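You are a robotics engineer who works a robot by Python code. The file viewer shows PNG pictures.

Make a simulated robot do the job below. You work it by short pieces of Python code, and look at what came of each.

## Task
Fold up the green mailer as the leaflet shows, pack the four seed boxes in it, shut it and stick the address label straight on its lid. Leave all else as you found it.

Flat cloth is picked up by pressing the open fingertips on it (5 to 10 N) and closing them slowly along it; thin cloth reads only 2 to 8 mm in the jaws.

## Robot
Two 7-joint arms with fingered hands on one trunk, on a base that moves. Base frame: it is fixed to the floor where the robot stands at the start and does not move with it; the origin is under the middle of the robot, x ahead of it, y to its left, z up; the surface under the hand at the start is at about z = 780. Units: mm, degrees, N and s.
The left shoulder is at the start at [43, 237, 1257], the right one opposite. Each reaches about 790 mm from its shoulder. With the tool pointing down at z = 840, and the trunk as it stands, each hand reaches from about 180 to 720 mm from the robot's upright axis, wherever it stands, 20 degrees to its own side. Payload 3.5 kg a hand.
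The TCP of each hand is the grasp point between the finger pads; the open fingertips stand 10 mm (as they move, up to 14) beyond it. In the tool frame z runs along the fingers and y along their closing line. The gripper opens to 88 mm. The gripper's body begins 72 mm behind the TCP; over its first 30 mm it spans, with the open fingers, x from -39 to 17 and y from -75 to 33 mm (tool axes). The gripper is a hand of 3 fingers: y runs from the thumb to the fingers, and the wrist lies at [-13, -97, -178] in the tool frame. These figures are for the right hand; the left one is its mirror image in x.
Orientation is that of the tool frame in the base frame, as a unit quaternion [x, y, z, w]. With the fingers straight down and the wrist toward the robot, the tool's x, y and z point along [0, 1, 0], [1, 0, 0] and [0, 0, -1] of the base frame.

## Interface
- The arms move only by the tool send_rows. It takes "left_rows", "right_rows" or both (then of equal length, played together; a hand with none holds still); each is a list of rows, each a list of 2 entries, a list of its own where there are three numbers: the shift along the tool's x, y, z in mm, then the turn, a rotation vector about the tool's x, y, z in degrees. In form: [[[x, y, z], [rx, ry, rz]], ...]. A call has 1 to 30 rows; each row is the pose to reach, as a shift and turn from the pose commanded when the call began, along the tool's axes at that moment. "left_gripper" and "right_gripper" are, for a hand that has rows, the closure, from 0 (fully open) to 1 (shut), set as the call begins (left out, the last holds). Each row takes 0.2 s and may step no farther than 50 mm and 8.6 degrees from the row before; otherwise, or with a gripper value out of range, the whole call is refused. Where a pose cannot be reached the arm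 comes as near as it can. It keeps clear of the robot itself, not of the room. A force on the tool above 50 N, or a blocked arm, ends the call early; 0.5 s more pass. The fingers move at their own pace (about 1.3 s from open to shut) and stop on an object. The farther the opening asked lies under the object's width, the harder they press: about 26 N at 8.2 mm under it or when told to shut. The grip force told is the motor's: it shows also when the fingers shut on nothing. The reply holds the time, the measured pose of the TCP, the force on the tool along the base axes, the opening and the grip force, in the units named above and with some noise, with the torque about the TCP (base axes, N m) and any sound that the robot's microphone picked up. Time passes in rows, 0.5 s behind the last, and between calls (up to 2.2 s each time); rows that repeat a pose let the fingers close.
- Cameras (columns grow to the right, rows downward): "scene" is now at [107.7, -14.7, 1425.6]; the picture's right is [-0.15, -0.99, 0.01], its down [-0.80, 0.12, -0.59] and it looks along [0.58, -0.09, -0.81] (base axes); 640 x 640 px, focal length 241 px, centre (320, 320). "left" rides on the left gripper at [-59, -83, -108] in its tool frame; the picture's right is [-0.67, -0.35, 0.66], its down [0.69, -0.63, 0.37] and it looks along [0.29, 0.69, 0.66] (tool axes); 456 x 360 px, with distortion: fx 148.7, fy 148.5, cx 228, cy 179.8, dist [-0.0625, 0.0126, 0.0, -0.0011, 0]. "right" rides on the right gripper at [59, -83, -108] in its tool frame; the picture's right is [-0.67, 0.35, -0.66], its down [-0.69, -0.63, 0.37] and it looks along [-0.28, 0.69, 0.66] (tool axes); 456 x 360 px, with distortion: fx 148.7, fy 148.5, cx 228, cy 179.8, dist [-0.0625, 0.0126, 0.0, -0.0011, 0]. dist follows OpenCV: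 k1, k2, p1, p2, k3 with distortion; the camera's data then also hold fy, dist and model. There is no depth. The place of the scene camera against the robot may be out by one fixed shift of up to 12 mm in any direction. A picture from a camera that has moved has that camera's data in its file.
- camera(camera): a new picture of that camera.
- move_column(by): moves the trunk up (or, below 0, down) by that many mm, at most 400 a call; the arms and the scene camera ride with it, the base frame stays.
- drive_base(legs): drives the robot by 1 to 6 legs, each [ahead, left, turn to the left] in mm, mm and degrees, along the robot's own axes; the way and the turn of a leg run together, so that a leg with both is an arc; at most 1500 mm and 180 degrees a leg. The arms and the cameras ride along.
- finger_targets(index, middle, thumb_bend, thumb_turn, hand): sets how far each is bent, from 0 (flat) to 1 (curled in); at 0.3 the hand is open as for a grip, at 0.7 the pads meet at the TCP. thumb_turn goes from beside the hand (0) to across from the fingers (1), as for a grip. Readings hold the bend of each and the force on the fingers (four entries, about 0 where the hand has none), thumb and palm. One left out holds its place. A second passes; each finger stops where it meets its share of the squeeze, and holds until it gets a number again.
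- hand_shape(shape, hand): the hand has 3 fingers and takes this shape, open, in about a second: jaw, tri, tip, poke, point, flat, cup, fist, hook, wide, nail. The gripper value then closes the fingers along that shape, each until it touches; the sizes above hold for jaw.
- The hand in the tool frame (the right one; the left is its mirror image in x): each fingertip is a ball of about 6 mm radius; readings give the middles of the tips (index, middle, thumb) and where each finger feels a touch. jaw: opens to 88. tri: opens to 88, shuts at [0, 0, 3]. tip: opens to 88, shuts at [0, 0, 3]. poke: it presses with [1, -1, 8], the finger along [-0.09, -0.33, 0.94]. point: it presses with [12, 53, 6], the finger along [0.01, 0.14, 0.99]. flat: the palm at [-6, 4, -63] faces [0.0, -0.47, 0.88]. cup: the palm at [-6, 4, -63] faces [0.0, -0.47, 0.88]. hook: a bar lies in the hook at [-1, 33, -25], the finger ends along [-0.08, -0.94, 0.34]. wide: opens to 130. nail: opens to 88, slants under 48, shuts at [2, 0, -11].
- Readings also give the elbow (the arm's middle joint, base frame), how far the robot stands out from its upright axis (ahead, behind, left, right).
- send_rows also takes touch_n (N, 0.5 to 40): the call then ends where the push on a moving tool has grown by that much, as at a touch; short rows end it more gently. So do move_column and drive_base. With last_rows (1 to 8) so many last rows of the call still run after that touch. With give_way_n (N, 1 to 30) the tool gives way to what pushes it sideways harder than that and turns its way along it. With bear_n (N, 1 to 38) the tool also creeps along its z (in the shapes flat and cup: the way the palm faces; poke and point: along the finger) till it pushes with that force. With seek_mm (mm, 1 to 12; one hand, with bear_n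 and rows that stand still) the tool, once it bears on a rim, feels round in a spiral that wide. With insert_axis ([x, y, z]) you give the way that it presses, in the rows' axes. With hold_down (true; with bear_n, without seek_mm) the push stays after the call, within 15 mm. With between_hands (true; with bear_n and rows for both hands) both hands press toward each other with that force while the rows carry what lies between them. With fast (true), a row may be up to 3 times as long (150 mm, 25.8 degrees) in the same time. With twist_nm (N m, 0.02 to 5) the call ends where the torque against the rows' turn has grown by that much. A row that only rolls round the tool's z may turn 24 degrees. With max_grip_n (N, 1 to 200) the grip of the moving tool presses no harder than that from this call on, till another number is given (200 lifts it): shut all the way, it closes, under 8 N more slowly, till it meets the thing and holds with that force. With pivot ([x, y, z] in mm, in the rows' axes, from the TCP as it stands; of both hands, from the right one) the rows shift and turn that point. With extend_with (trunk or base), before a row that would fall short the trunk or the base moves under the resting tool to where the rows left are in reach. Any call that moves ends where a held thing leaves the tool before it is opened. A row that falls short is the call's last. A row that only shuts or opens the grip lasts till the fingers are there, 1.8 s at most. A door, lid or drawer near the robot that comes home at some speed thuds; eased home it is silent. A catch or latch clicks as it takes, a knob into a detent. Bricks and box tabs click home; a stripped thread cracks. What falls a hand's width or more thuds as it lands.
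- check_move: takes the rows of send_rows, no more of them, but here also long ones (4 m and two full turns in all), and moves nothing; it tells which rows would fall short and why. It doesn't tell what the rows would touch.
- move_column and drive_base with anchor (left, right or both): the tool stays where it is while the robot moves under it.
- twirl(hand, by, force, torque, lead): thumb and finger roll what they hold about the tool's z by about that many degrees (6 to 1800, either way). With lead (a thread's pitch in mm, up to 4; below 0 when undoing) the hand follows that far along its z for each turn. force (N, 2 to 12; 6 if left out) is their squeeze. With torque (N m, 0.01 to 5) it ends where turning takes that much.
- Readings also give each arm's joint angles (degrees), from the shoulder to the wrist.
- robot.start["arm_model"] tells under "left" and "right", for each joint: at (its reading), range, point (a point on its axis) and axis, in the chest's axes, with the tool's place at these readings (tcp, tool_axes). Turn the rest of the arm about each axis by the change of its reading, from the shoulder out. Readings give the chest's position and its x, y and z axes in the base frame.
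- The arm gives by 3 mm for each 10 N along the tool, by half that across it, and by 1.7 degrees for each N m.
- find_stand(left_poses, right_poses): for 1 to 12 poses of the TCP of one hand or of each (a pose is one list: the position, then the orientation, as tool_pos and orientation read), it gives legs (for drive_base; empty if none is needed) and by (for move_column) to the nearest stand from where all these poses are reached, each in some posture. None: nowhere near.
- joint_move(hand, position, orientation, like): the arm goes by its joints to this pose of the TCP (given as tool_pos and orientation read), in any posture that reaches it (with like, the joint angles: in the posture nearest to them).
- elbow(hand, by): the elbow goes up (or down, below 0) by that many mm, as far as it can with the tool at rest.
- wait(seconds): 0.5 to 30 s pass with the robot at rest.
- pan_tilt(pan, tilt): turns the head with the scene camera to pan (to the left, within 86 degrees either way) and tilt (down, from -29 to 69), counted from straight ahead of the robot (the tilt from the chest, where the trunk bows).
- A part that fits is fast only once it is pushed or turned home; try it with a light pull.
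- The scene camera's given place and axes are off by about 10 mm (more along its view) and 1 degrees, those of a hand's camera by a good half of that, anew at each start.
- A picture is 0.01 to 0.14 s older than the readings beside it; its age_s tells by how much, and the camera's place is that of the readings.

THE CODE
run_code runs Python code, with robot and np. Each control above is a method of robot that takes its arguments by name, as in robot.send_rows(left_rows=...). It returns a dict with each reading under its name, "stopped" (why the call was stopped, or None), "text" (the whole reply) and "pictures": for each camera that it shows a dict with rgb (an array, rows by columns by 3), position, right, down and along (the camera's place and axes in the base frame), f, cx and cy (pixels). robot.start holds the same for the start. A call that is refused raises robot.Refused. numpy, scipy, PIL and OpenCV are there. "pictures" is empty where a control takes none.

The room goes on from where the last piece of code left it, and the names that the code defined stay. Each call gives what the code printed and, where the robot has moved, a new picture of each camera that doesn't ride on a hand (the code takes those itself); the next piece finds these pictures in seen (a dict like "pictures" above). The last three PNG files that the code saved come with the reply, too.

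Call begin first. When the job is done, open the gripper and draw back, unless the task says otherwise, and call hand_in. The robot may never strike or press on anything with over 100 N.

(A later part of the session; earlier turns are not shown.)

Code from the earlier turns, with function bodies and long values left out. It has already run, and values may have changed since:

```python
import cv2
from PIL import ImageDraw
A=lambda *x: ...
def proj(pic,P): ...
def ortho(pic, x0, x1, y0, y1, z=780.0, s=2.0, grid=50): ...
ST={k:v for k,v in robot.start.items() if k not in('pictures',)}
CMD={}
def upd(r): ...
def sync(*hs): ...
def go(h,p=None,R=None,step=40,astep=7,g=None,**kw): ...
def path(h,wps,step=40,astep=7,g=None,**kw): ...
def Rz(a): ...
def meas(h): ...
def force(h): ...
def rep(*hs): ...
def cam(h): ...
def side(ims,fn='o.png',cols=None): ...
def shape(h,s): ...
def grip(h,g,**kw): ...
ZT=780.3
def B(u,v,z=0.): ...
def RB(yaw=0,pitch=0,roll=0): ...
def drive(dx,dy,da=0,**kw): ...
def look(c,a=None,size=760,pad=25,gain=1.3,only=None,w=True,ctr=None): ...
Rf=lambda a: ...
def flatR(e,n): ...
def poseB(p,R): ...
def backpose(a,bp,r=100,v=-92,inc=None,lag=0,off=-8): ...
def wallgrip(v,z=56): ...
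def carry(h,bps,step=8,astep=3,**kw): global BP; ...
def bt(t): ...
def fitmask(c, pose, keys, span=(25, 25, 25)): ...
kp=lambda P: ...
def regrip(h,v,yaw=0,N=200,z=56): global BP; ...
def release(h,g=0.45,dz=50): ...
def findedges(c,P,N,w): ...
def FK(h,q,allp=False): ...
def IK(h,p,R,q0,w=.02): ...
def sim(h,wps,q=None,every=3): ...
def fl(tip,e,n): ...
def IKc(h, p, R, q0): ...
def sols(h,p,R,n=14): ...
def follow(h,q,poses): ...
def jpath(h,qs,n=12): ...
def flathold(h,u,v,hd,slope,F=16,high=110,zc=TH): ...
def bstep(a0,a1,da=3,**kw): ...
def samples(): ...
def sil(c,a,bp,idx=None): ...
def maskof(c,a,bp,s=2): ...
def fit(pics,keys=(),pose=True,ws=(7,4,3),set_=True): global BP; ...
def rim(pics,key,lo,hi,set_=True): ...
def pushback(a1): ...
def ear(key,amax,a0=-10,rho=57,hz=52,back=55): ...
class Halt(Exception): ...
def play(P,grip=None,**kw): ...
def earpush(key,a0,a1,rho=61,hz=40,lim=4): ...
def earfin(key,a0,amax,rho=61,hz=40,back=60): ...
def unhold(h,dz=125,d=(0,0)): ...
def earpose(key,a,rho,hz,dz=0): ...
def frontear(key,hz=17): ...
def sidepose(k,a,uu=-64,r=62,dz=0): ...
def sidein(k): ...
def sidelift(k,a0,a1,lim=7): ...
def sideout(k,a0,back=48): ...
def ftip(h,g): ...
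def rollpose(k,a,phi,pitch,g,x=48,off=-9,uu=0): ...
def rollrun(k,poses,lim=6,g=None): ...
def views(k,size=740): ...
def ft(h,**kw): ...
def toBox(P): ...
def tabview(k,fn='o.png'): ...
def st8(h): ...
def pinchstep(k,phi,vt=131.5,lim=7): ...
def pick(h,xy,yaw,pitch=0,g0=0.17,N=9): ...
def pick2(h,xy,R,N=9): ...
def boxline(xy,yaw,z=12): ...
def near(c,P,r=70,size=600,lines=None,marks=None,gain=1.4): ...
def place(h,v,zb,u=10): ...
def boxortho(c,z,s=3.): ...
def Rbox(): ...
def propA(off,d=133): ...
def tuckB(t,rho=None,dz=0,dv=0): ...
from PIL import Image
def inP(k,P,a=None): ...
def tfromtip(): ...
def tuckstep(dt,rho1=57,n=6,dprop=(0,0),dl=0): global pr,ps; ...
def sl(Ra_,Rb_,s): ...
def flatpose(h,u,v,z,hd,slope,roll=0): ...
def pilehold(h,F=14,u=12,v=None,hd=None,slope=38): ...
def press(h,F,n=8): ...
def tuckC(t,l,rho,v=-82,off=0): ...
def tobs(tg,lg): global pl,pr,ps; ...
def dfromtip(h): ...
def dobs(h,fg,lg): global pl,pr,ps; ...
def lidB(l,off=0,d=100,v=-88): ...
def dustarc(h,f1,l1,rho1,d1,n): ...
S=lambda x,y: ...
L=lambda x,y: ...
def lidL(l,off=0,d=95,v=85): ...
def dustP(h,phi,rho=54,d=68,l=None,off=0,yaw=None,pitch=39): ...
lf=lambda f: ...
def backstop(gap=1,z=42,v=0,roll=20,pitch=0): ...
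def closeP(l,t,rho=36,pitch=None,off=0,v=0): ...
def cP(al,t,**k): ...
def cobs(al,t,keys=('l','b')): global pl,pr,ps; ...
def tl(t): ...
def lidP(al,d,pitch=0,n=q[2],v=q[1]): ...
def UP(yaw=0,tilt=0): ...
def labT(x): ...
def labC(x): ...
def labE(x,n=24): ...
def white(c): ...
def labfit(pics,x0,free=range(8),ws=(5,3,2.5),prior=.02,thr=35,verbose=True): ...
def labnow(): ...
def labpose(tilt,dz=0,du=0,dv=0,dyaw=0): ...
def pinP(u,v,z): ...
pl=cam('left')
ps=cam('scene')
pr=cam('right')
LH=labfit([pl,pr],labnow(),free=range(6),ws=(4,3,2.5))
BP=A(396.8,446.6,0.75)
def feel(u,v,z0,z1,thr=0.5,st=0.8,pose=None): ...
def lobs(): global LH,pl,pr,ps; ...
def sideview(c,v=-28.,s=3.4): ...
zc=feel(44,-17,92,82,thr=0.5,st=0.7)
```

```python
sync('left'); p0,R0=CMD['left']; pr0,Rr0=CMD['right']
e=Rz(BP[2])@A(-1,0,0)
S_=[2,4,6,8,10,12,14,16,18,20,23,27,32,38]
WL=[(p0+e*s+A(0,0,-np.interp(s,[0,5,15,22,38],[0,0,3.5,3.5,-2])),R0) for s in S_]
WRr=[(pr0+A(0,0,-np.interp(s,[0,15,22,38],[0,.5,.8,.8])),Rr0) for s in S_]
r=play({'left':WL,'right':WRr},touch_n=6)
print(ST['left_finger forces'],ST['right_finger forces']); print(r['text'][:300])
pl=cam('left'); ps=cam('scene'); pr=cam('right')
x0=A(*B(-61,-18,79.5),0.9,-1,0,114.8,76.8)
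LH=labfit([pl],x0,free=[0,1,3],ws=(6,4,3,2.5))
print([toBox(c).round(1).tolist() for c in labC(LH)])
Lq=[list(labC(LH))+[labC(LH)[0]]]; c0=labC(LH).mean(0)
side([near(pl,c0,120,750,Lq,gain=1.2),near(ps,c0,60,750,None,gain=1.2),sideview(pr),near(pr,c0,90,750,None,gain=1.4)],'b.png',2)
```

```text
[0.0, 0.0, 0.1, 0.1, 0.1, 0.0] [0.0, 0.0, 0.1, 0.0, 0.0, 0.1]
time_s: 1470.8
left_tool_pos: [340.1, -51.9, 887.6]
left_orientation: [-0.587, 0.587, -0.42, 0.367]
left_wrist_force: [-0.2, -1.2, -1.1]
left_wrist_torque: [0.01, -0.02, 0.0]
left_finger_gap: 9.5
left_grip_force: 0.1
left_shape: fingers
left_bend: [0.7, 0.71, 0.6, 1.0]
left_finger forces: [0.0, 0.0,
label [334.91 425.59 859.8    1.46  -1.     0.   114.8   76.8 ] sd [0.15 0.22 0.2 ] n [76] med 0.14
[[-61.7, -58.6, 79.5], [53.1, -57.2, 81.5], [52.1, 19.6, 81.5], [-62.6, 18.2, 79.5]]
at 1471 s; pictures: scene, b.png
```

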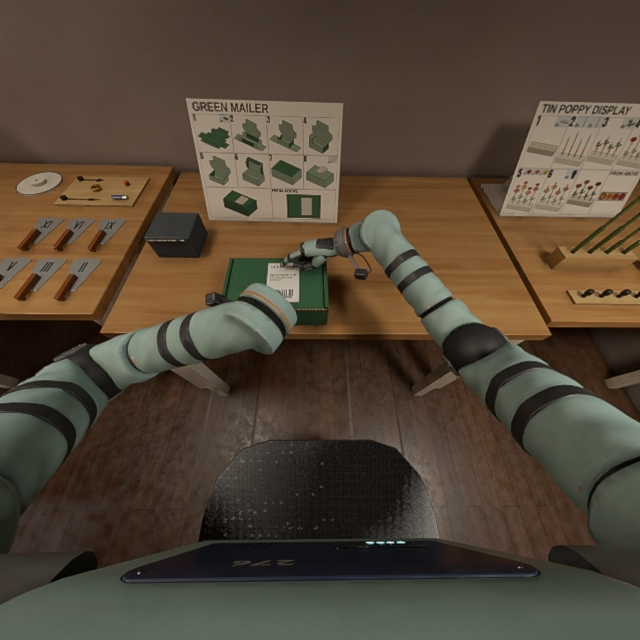

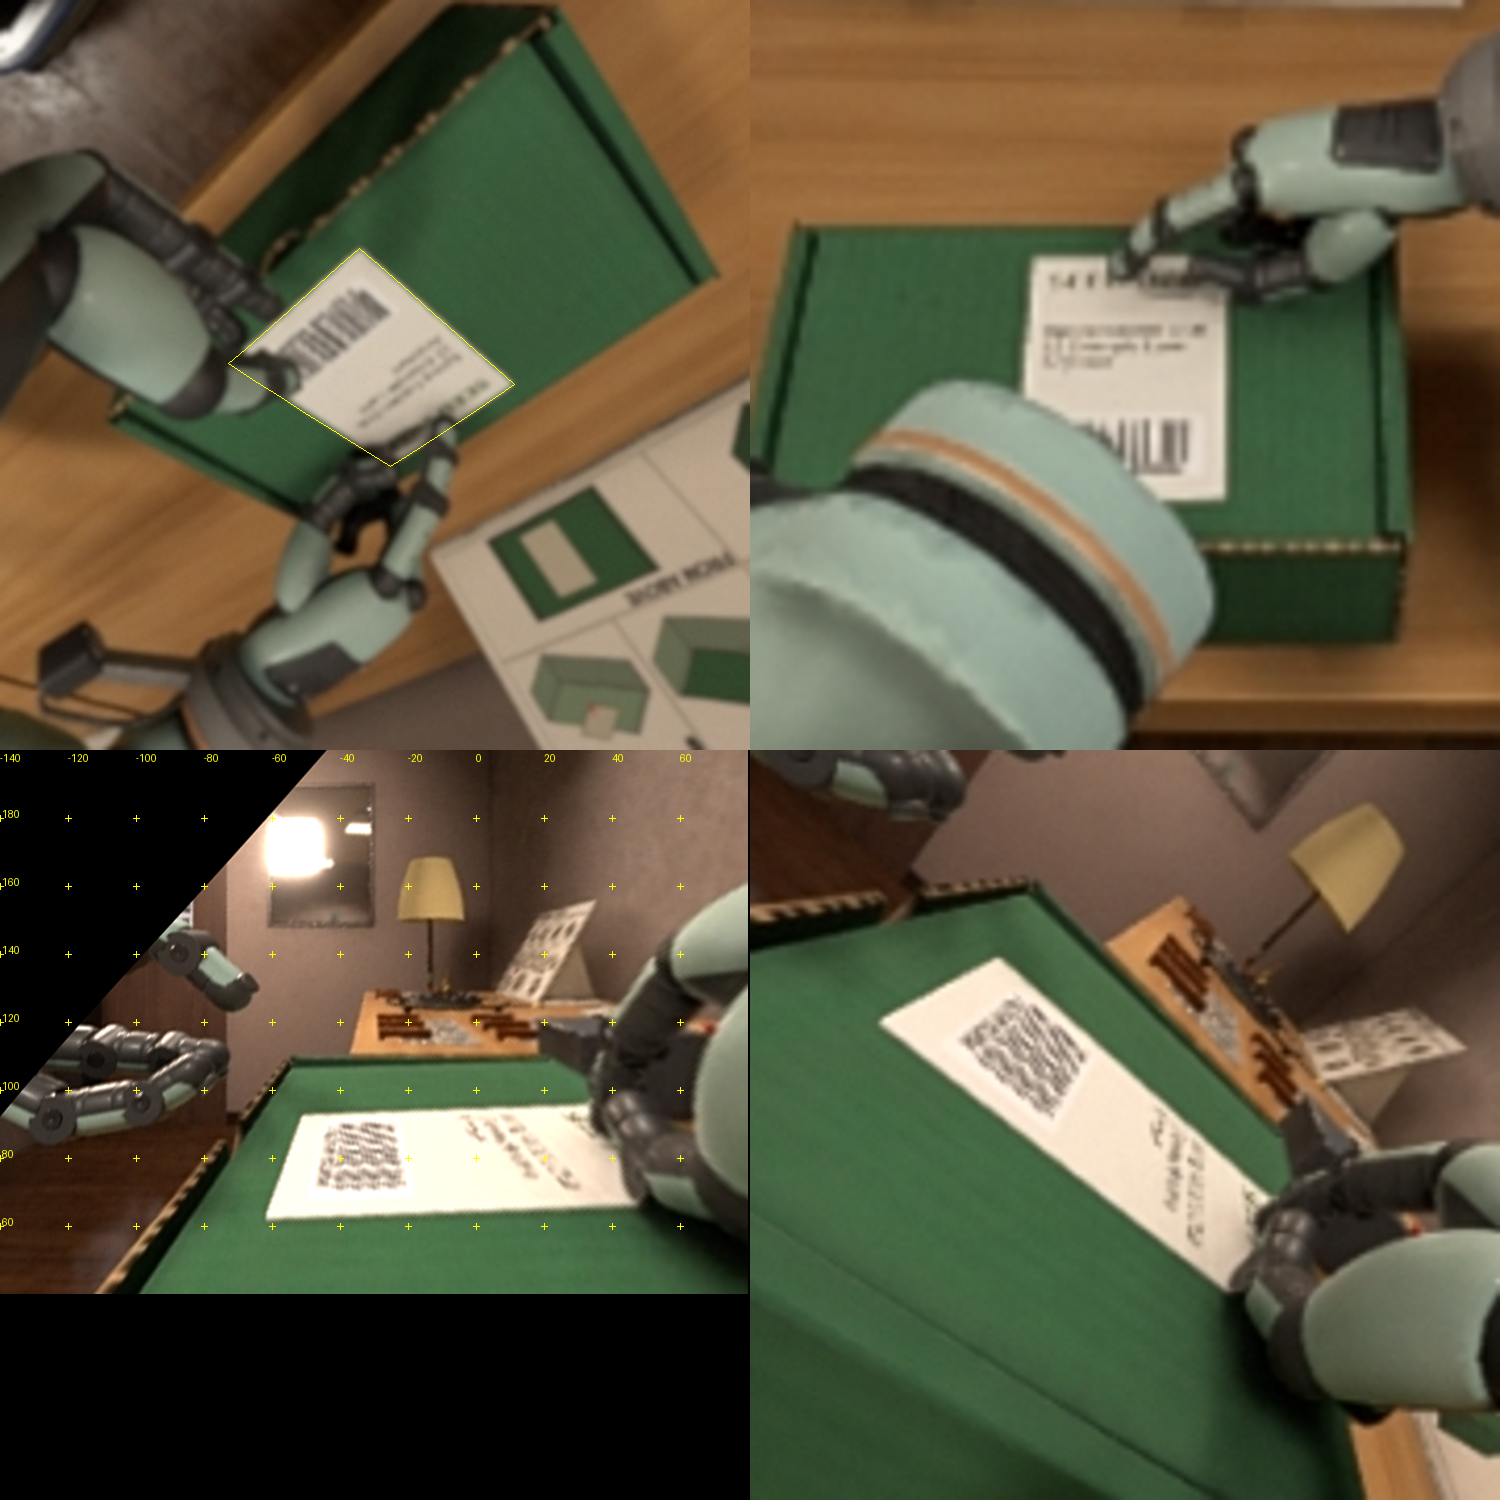

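```python
sync('left','right'); p0,R0=CMD['left']
path('right',[pinP(44,-17,100),pinP(30,-150,135)],step=10)
path('left',[(p0+A(-15,10,35),R0),(A(390,560,985),UP(0,20))],step=15)
upd(robot.wait(seconds=0.5))
def align():
    global pl,ps,pr,LH
    pl=cam('left'); ps=cam('scene'); pr=cam('right')
    for c in (ps,pl,pr):
        try:
            a,bp=fit([c],[],ws=(4,3),set_=False)
            x=labfit([c],A(*B(-61,-18,78),0.9,-1.5,0,114.8,76.8),free=[0,1,3],ws=(5,3,2.5),verbose=False)
            q=Rz(-bp[2])@(labC(x).mean(0)-A(bp[0],bp[1],ZT)); print('   label centre u,v',q[:2].round(1),'skew',round(x[3]-bp[2],2))
        except Exception as ex: print('x',ex)
    side([ortho(c,300,495,305,590,ZT+80,2.6,0) for c in (ps,pl,pr)],'b.png',2)
align()
```

```text
fit [397.3 444.7   0.4] {} sd [0.2 0.3 0.2] n [192] med 0.29
   label centre u,v [ -1.5 -16.7] skew 1.29
fit [394.4 444.6   1.2] {} sd [0.3 0.4 0.2] n [97] med 0.36
   label centre u,v [ -1.4 -15. ] skew -0.27
fit [397.8 444.4   0.3] {} sd [0.3 0.3 0.2] n [146] med 0.36
   label centre u,v [ -0.6 -18.9] skew 1.19
at 1478 s; pictures: scene, b.png
```

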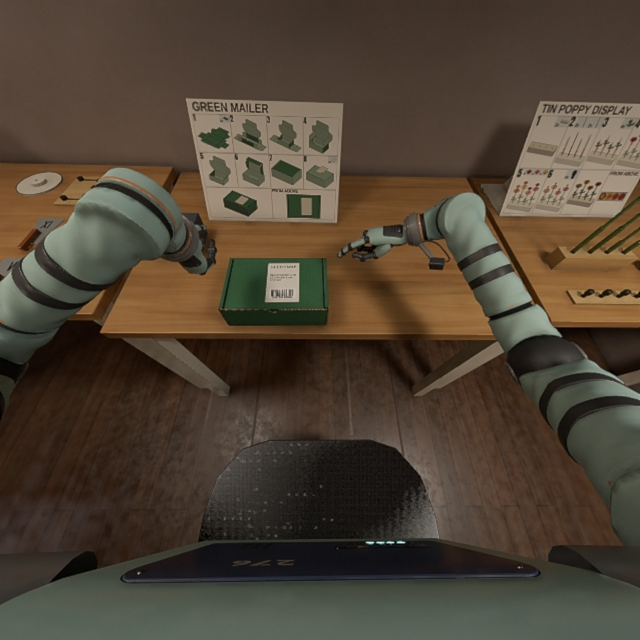

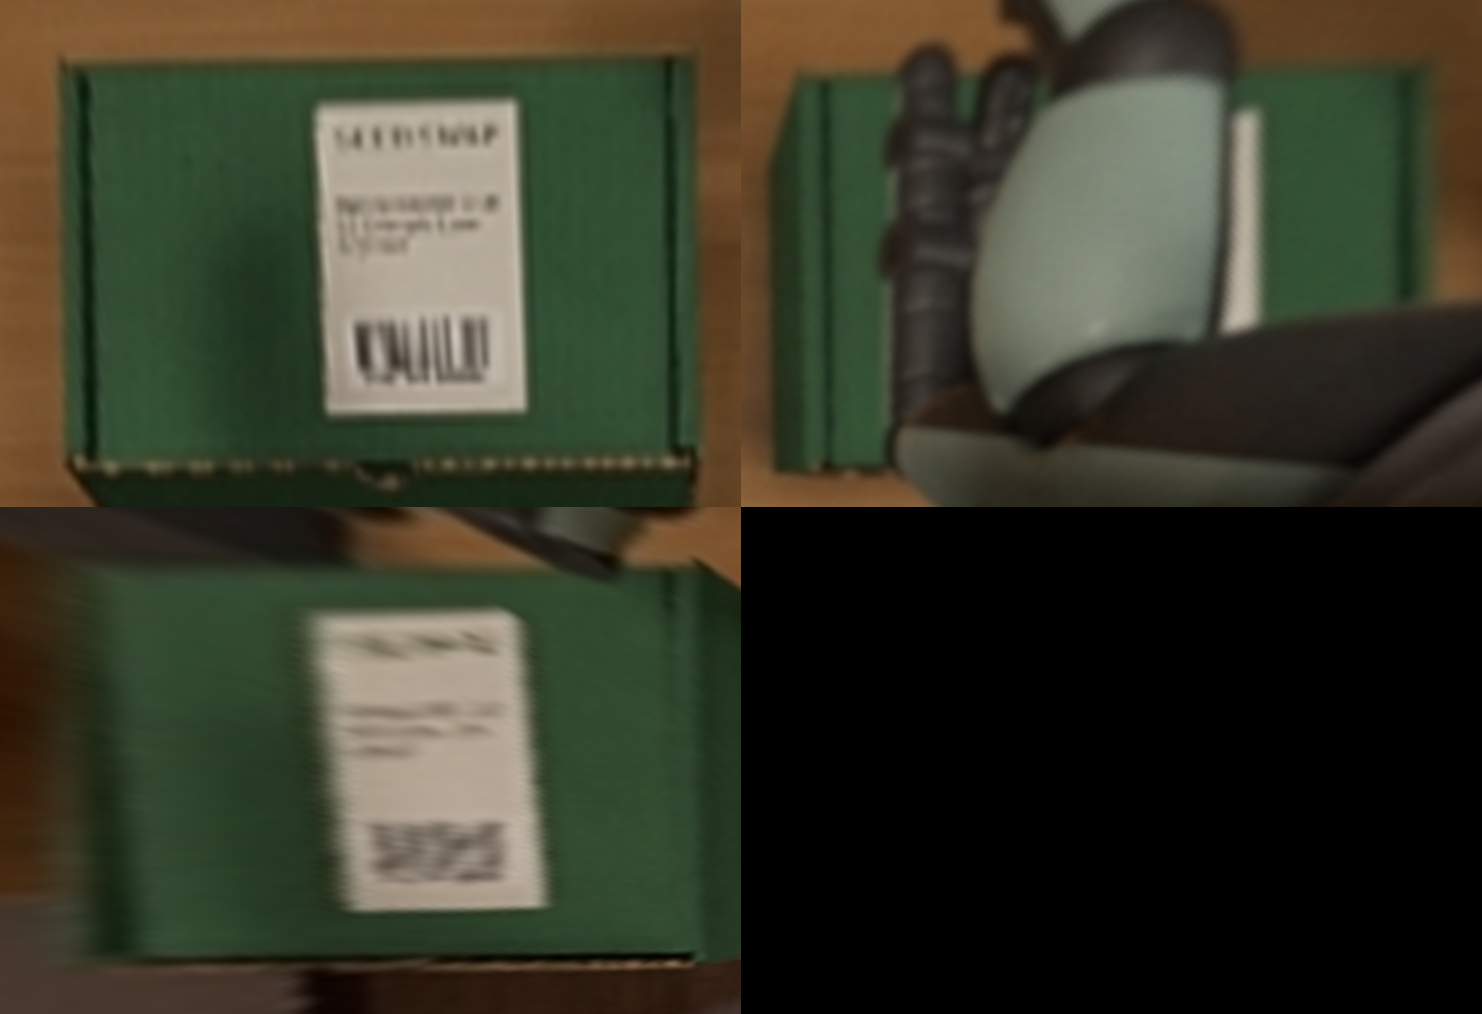

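```python
BP=A(397.3,445.3,0.5)
shape('right','jaw'); grip('right',0.97)
print(ST['right_fingertips'])
Rj=RB(60,0)
def presslab(u,v,F,n=7):
    zl=80.5+(u-45)*0.03
    path('right',[(B(u,v,zl+22),Rj),(B(u,v,zl+11),Rj)],step=14)
    r=play({'right':[CMD['right']]*n},bear_n=F)
    k=0
    while force('right')[2]<F*.7 and k<3: r=play({'right':[CMD['right']]*n},bear_n=F); k+=1
    snd=[l for l in r['text'].split('\n') if any(w in l.lower() for w in('sound','heard','click','thud'))]
    print((u,v),'z',round(toBox(meas('right')[0])[2],1),'F',force('right').round(1),ST['right_finger forces'],snd)
    sync('right'); go('right',CMD['right'][0]+A(0,0,16),Rj,step=6); sync('right')
path('right',[(B(10,-80,135),Rj)],step=20)
presslab(-2,-17,12,10)
ps=cam('scene'); pr=cam('right'); side([look(ps,w=False),look(pr,w=False)],'b.png',2)
```

```text
[[5.1, 39.8, 4.7], [-10.7, 4.0, 2.3], [1.0, -0.3, -1.1]]
(-2, -17) z 85.5 F [-3.2 -1.2 11.7] [0.0, 1.2, 0.0, 0.1, 10.9, 0.0] []
   >> stopped in row 3 (right hand): the held thing left the tool; the commanded pose is now the measured one
at 1494 s; pictures: scene, b.png
```

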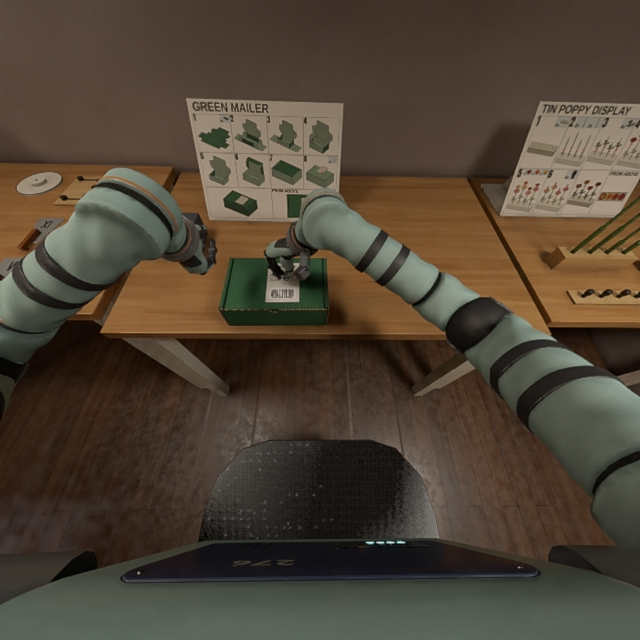

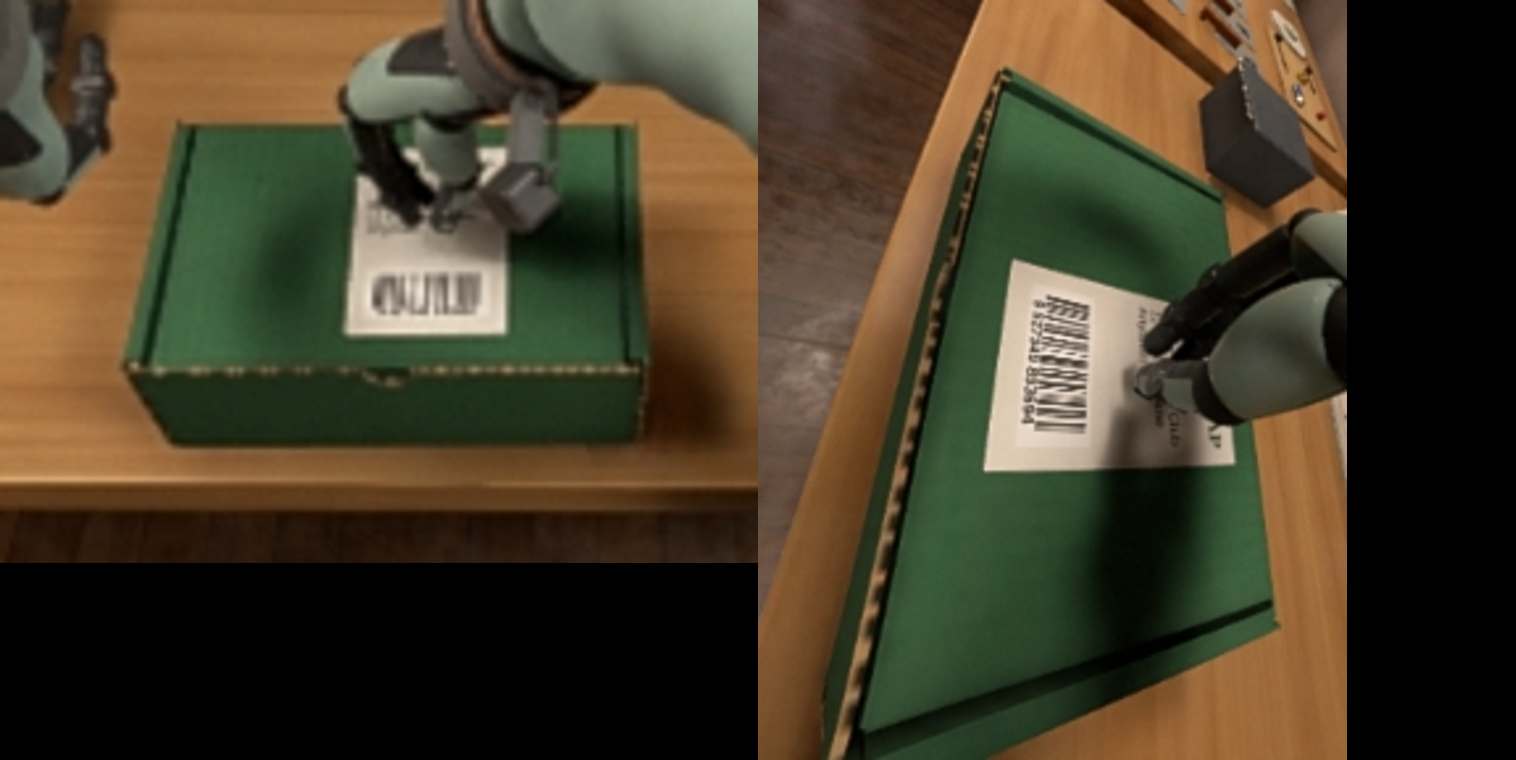

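```python
print(ST['right_fingertips'],ST['right_bend'])
grip('right',0.6); grip('right',0.9); print(ST['right_fingertips'])
for u,v in[(36,-17),(38,4),(38,-38),(-2,-38),(-2,4),(-41,4),(-41,-17),(-41,-38)]:
    presslab(u,v,9)
path('right',[(B(-20,-60,130),Rj),(B(20,-170,150),RB(70,10))],step=20)
align()
```

```text
[[5.1, 7.0, 4.8], [-8.4, 7.0, 3.0], [-0.1, -7.8, 3.0]] [0.68, 0.7, 0.69, 1.0]
[[4.6, 10.1, 3.2], [-8.7, 10.2, 3.0], [-0.1, -10.9, 2.6]]
(36, -17) z 87.4 F [0.2 0.  7.9] [2.6, 2.5, 0.0, 0.0, 3.0, 0.0] []
   !! right off by 5.3 [ 1.6 -1.  -5. ]
(38, 4) z 88.7 F [ 0.2 -1.1  8.4] [0.4, 0.1, 0.0, 0.1, 8.3, 0.0] []
   !! right off by 3.1 [-0.2  0.8 -3. ]
(38, -38) z 90.1 F [ 0.6 -1.5  9.1] [2.4, 0.0, 0.0, 0.0, 6.2, 0.0] []
   !! right off by 5.3 [ 0.6  0.6 -5.2]
(-2, -38) z 87.9 F [-0.6  0.2  9.2] [2.7, 3.1, 0.0, 0.0, 3.0, 0.0] []
   !! right off by 4.8 [-0.7 -0.1 -4.7]
(-2, 4) z 87.2 F [0.1 2.2 8.9] [0.7, 6.3, 0.0, 0.0, 1.7, 0.0] []
   !! right off by 3.9 [ 0.1 -1.6 -3.6]
(-41, 4) z 86.6 F [-0.4  1.7  8.7] [0.3, 4.4, 0.0, 0.1, 3.7, 0.1] []
   !! right off by 3.6 [ 0.6 -1.  -3.4]
(-41, -17) z 85.7 F [-0.3 -0.4  9.1] [4.2, 2.7, 0.1, 0.0, 1.8, 0.0] []
   !! right off by 4.4 [ 0.6 -1.1 -4.2]
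(-41, -38) z 86.3 F [-1.3 -0.8  8.9] [4.3, 0.1, 0.1, 0.0, 4.5, 0.0] []
   !! right off by 5.0 [-1.6 -1.8 -4.4]
fit [397.  444.8   0.6] {} sd [0.2 0.4 0.2] n [188] med 0.27
   label centre u,v [ -1.7 -16.8] skew 1.18
fit [394.5 444.4   1.2] {} sd [0.3 0.4 0.2] n [111] med 0.5
   label centre u,v [ 10.6 -15.2] skew 0.07
fit [398.1 446.3   1.1] {} sd [0.2 0.3 0.1] n [149] med 0.44
   label centre u,v [ -0.7 -17.1] skew 0.66
at 1531 s; pictures: scene, b.png
```

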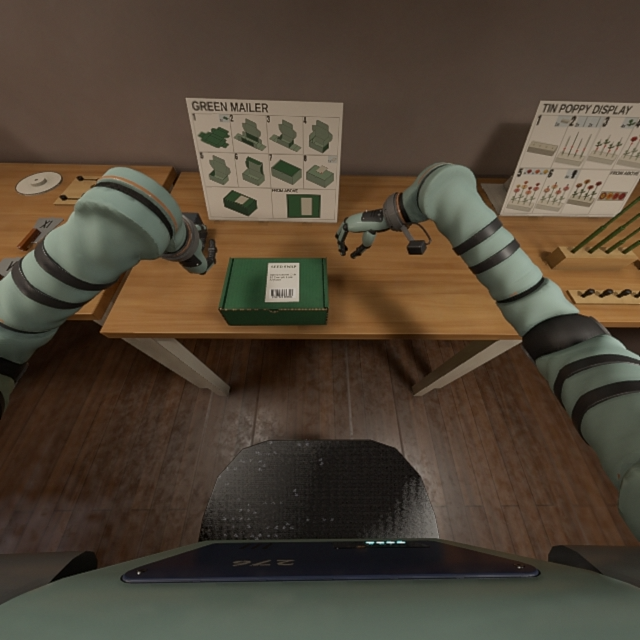

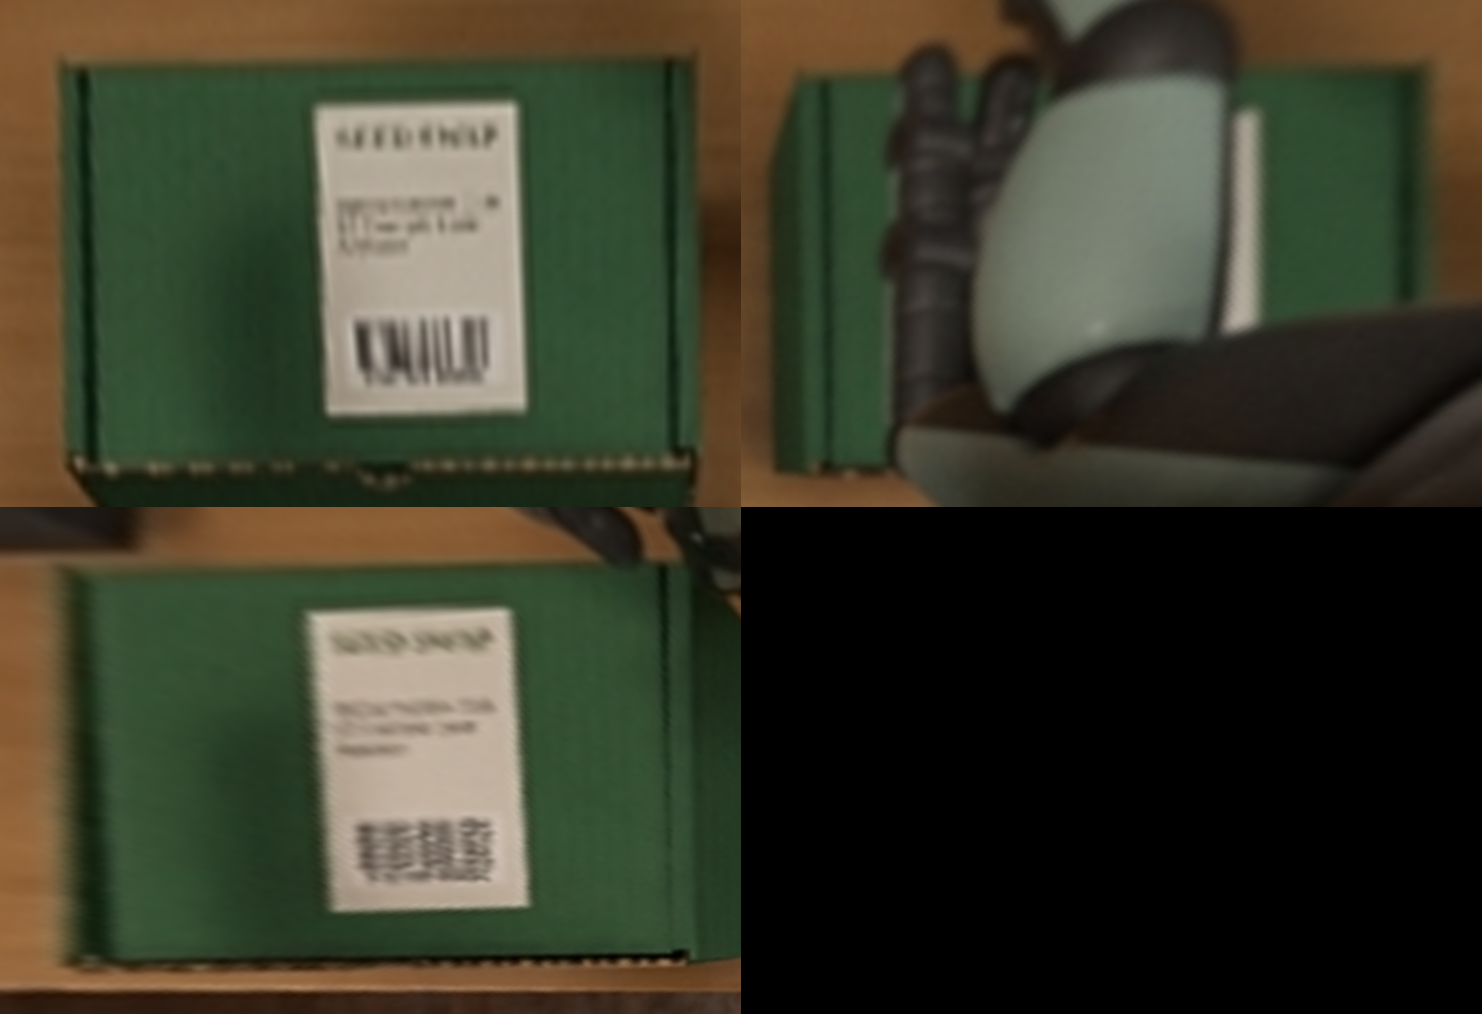

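```python
pr_before=pr; ps_before=ps
path('right',[(B(-20,-60,130),Rj),(B(-10,-17,100),Rj),(B(-10,-17,90),Rj)],step=15)
r=play({'right':[CMD['right']]*8},bear_n=4)
print(force('right').round(1),ST['right_finger forces'])
p0,R0=CMD['right']
r=play({'right':[(p0+A(s,0,0),R0) for s in np.arange(1,9.1,1)]},bear_n=4)
print(force('right').round(1),ST['right_finger forces'],(meas('right')[0]-p0).round(1))
sync('right'); go('right',CMD['right'][0]+A(0,0,18),Rj,step=6); sync('right')
path('right',[(B(-10,-60,130),Rj),(B(20,-170,150),RB(70,10))],step=20)
align()
```

```text
[0.8 0.4 3.2] [1.1, 0.3, 0.0, 0.1, 2.4, 0.1]
[-1.3  0.3  4.7] [4.7, 0.1, 0.0, 0.1, 0.0, 0.0] [ 9.1  0.7 -0.6]
fit [397.2 445.    0.6] {} sd [0.2 0.4 0.2] n [190] med 0.27
   label centre u,v [ -1.7 -16.9] skew 1.16
fit [393.8 445.    1.1] {} sd [0.3 0.3 0.2] n [113] med 0.42
   label centre u,v [  9.9 -15.5] skew 0.24
fit [397.3 445.7   1.2] {} sd [0.2 0.3 0.1] n [154] med 0.5
   label centre u,v [ -0.6 -17.4] skew 0.63
at 1541 s; pictures: scene, b.png
```

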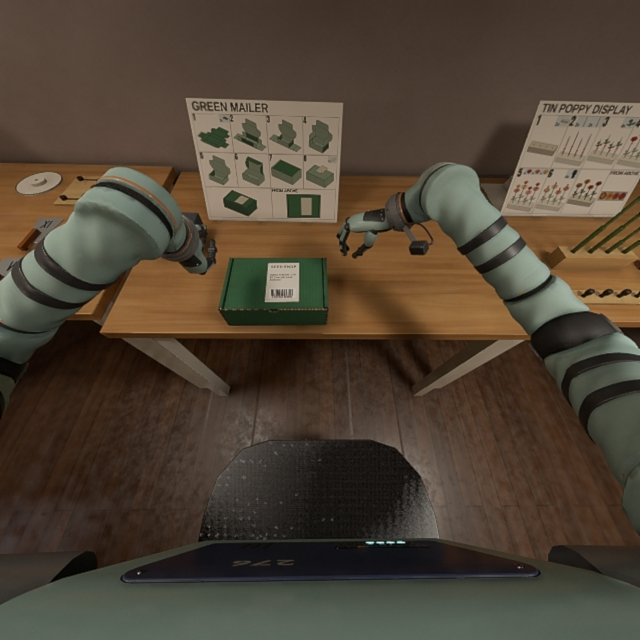

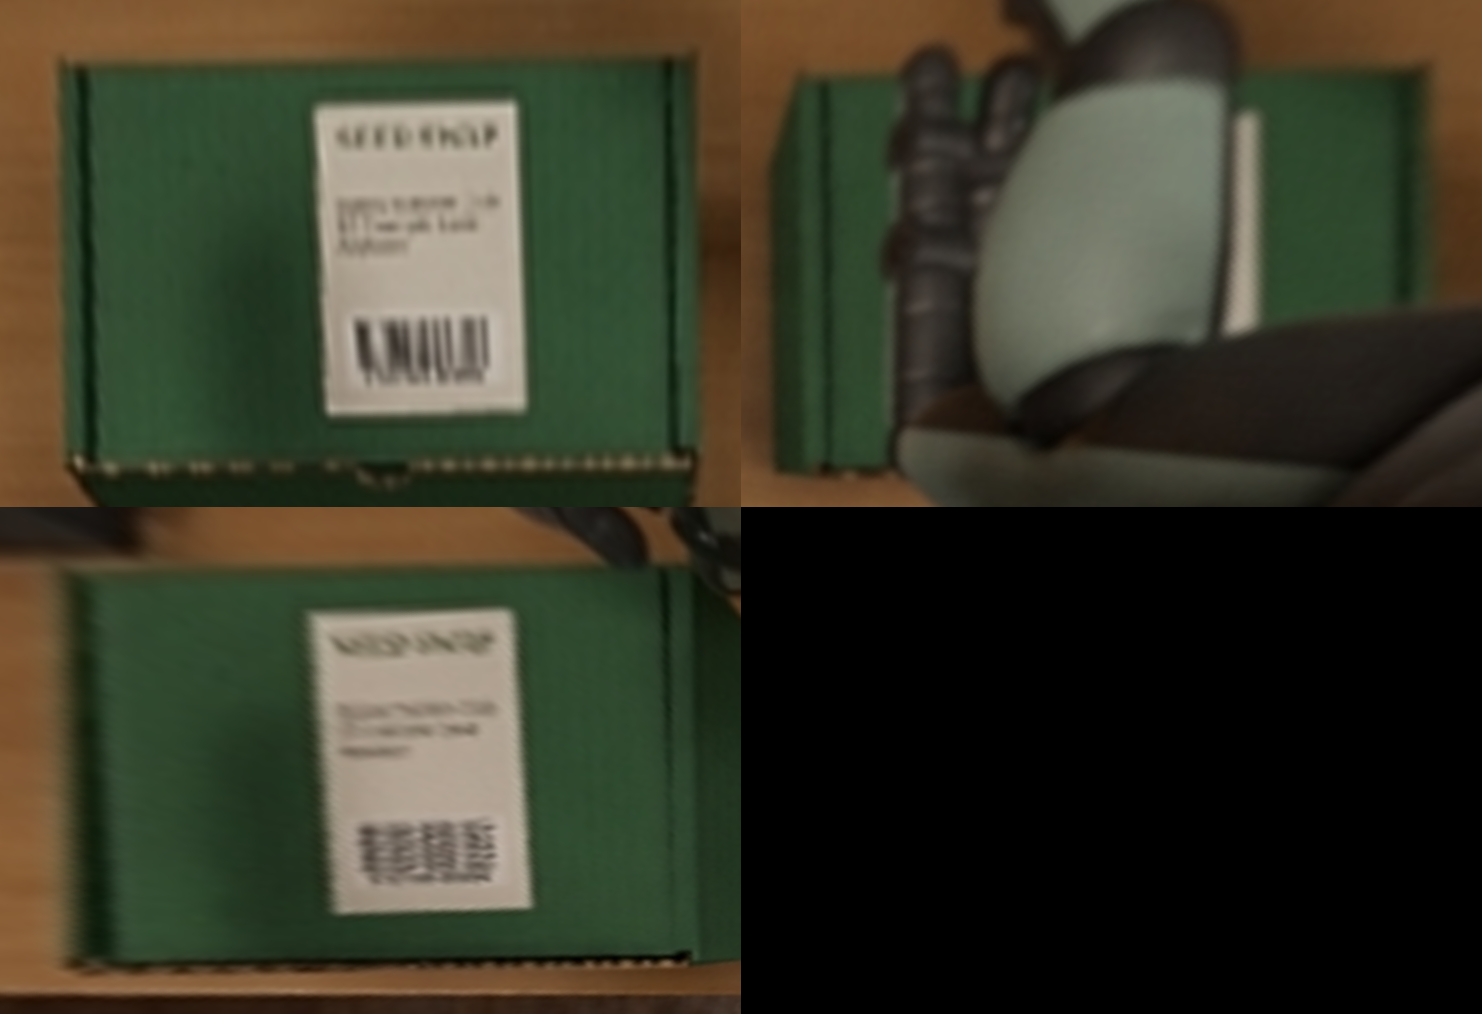

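```python
path('right',[(B(-10,-60,130),Rj)],step=20)
presslab(-2,-17,15,14)
path('right',[(B(-10,-60,140),Rj),(A(380,200,960),RB(50,10))],step=22)
grip('right',0.0)
sync('left'); p0,R0=CMD['left']
path('left',[(A(370,680,1010),UP(0,12))],step=20)
shape('left','jaw'); grip('left',0.0)
drive(-110,0)
upd(robot.wait(seconds=30))
rep()
ps=cam('scene'); pl=cam('left'); pr=cam('right')
fit([ps,pr],[],ws=(6,4,3))
side([look(ps,w=False),look(pr,w=False,gain=1.5),look(pl,w=False,gain=1.5)],'b.png',2)
```

```text
!! right off by 3.1 [-1.  -2.6 -1.5]
(-2, -17) z 88.6 F [ 0.   0.  14.4] [5.8, 4.5, 0.1, 0.0, 4.8, 0.0] []
   !! right off by 6.4 [-1.5 -0.6 -6.2]
robot (array([-237.1,  343.1]), -0.2)
t=1589.0 stopped=None
 left p=[ 262.8  679.4 1011.4] z=[ 0.98 -0.   -0.21] y=[-0.21 -0.   -0.98] F=[-0.5 -0.2  0.9] gap=85.4 grip=0.2 ff=[0.0, 0.0, 0.0, 0.0, 0.1, 0.1] J=[24, 63, -1, 131, 82, -106, -105]
    tips=[[255.4, 684.6, 963.0], [255.4, 670.2, 961.6], [274.1, 679.8, 1060.4]]
 right p=[272.3 199.4 958.7] z=[ 0.11  0.13 -0.99] y=[0.63 0.76 0.17] F=[ 0.9 -1.2 -0.8] gap=87.1 grip=0.0 ff=[0.0, 0.0, 0.1, 0.1, 0.0, 0.0] J=[46, 52, -26, 112, 91, -78, 22]
    tips=[[299.5, 239.1, 963.9], [311.1, 231.5, 963.5], [241.5, 161.2, 948.5]]
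fit [398.1 444.5   0.7] {} sd [0.2 0.3 0.1] n [195, 161] med 0.26
at 1589 s; pictures: scene, b.png
```

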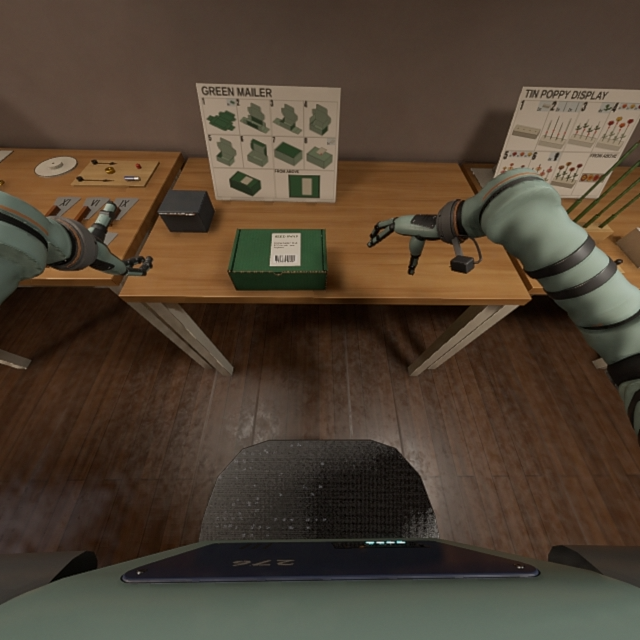

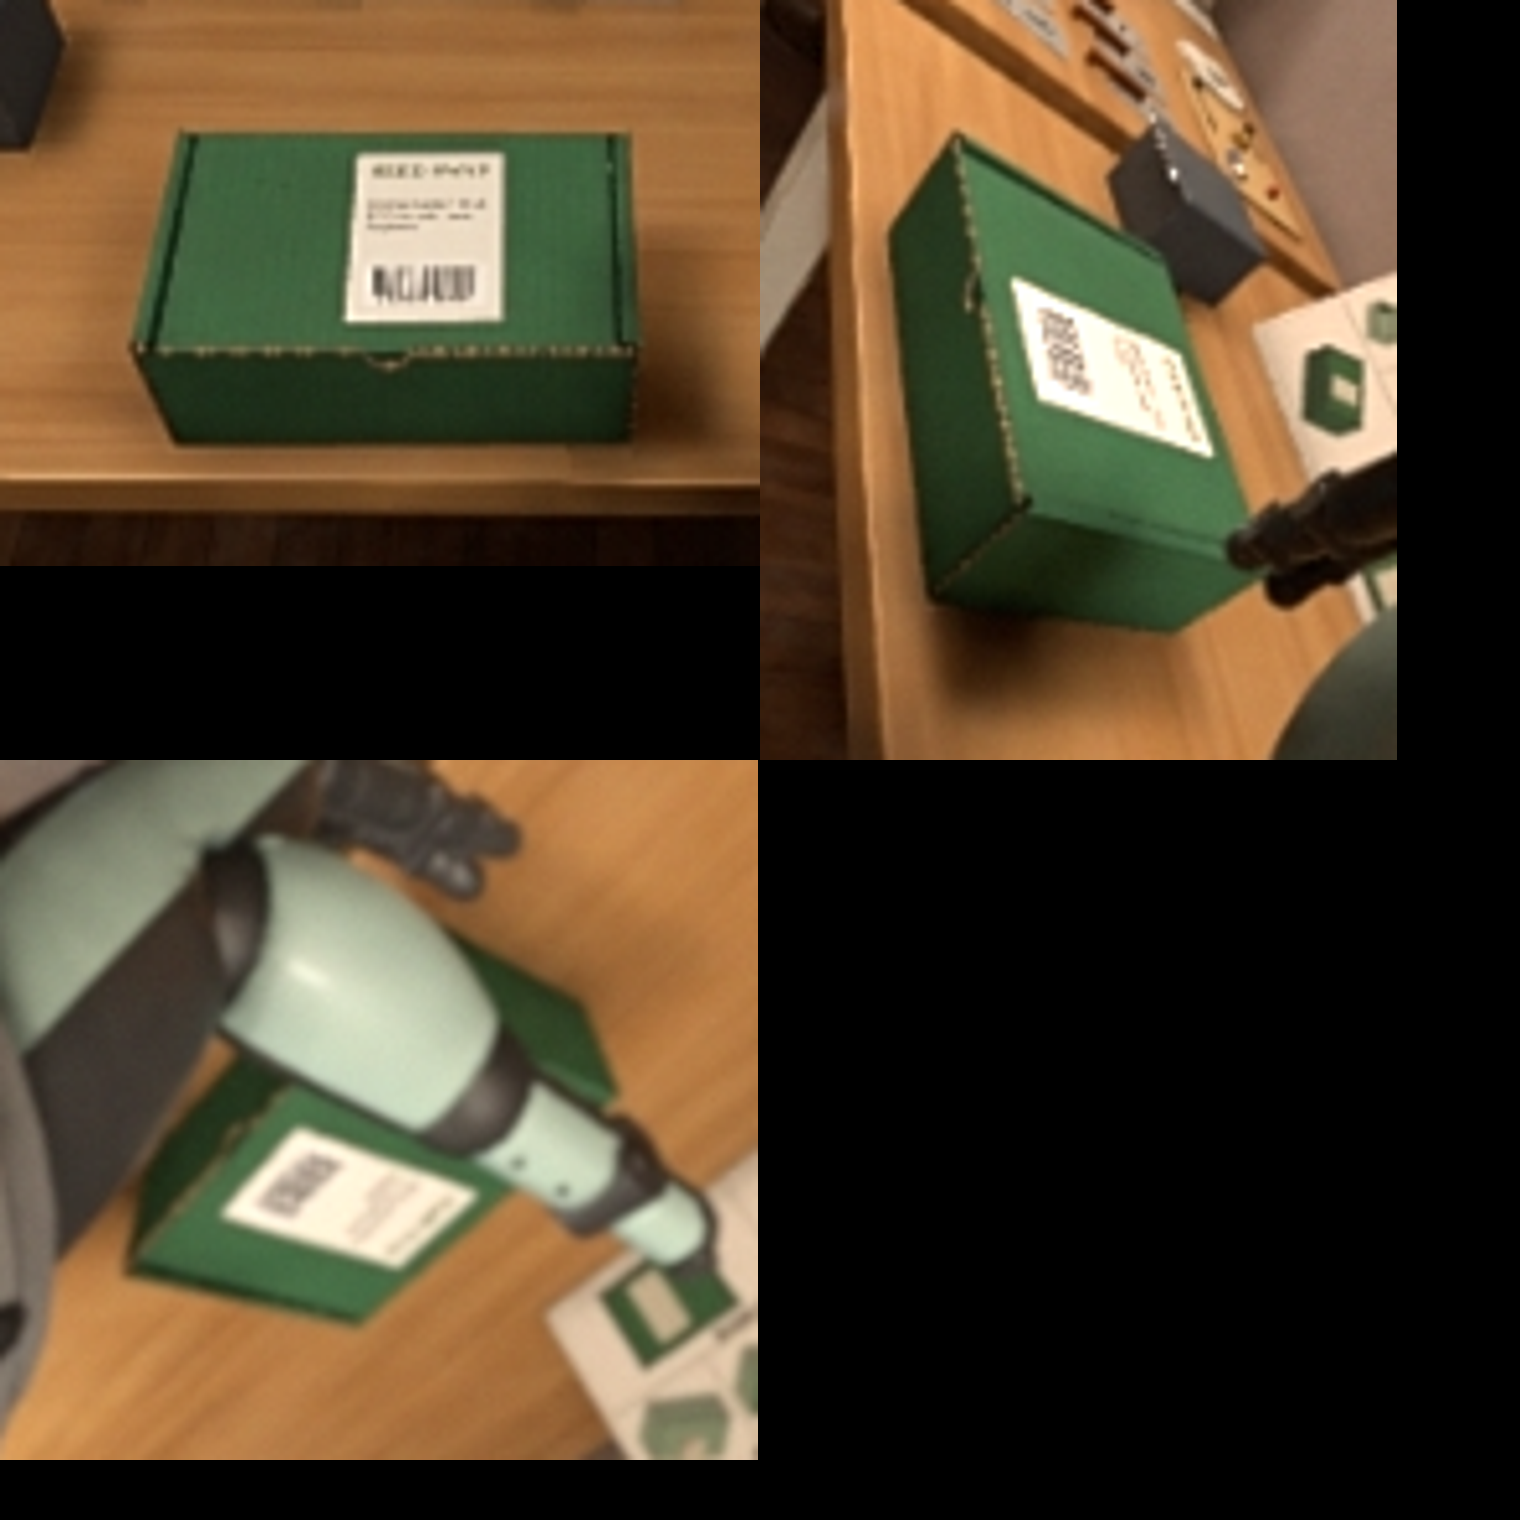

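```python
p0s=robot.start['pictures']['scene']
a=Image.fromarray(np.asarray(p0s['rgb'])).crop((0,60,640,420)).resize((1280,720),Image.LANCZOS)
b=Image.fromarray(np.asarray(ps['rgb'])).crop((0,40,640,400)).resize((1280,720),Image.LANCZOS)
side([a,b],'b.png',1)
```

```text
at 1589 s; pictures: b.png
```

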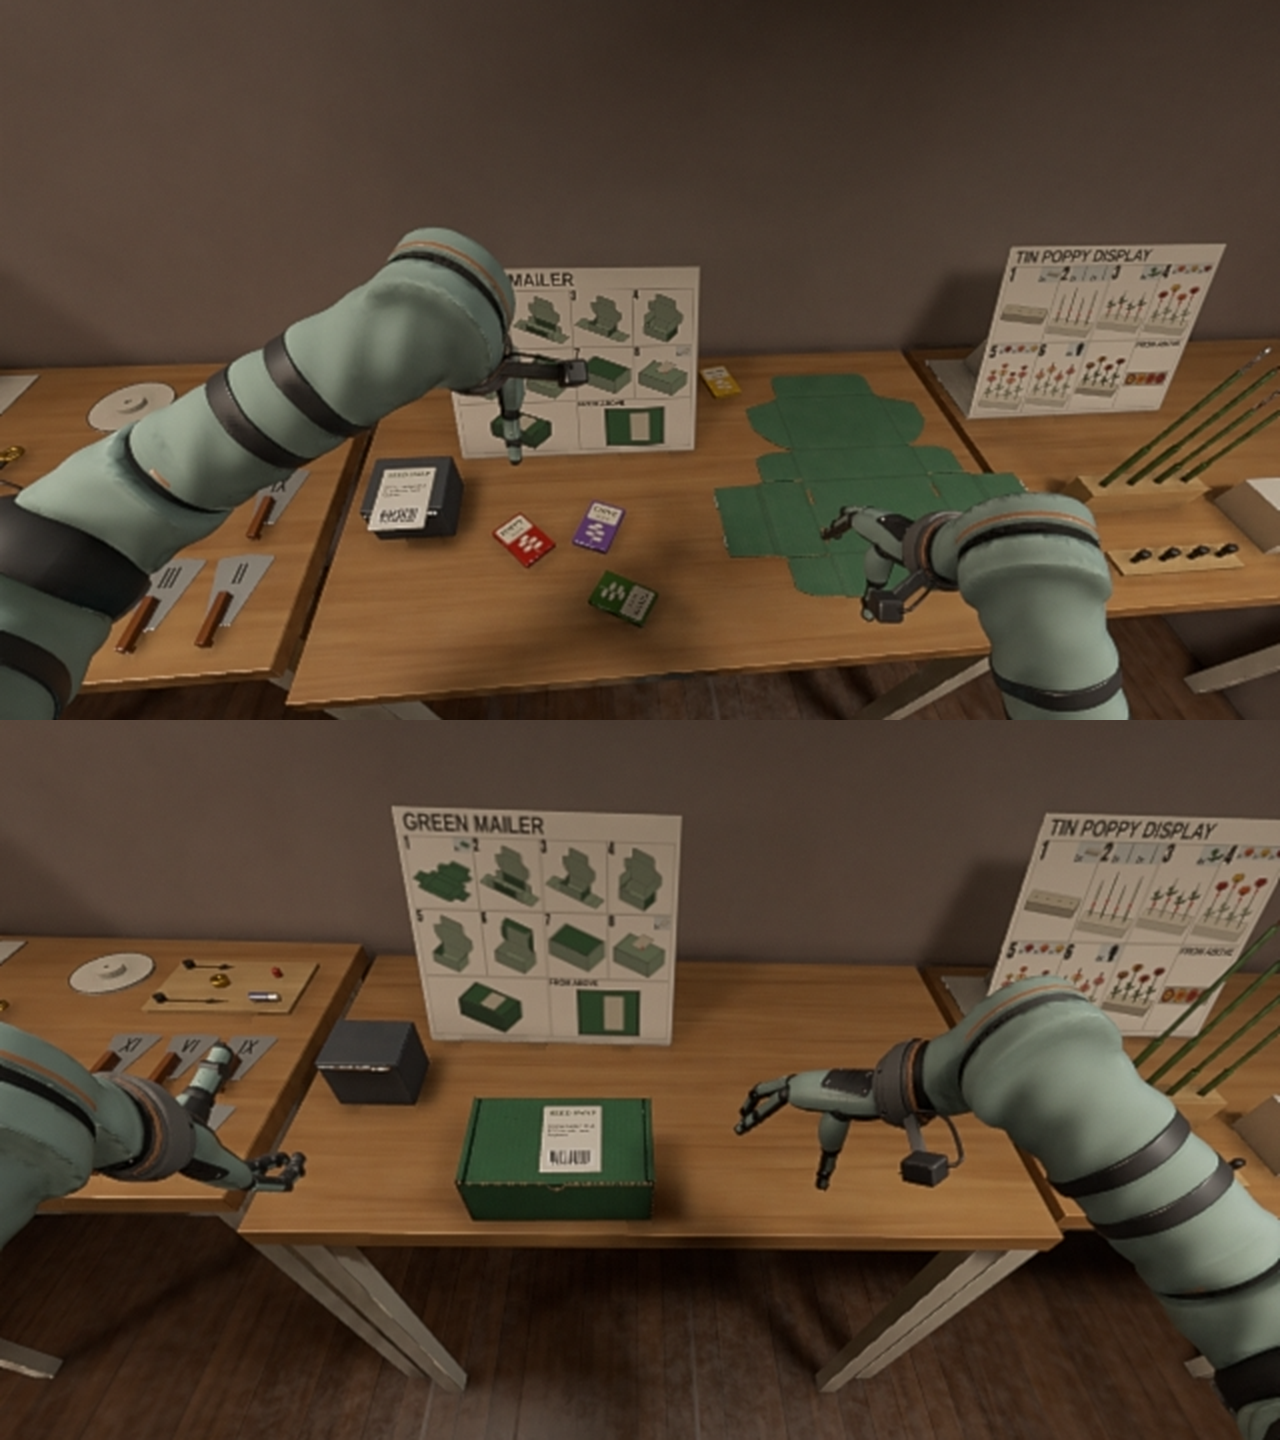

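Request:
hand_in()

```text
Handed in.
```

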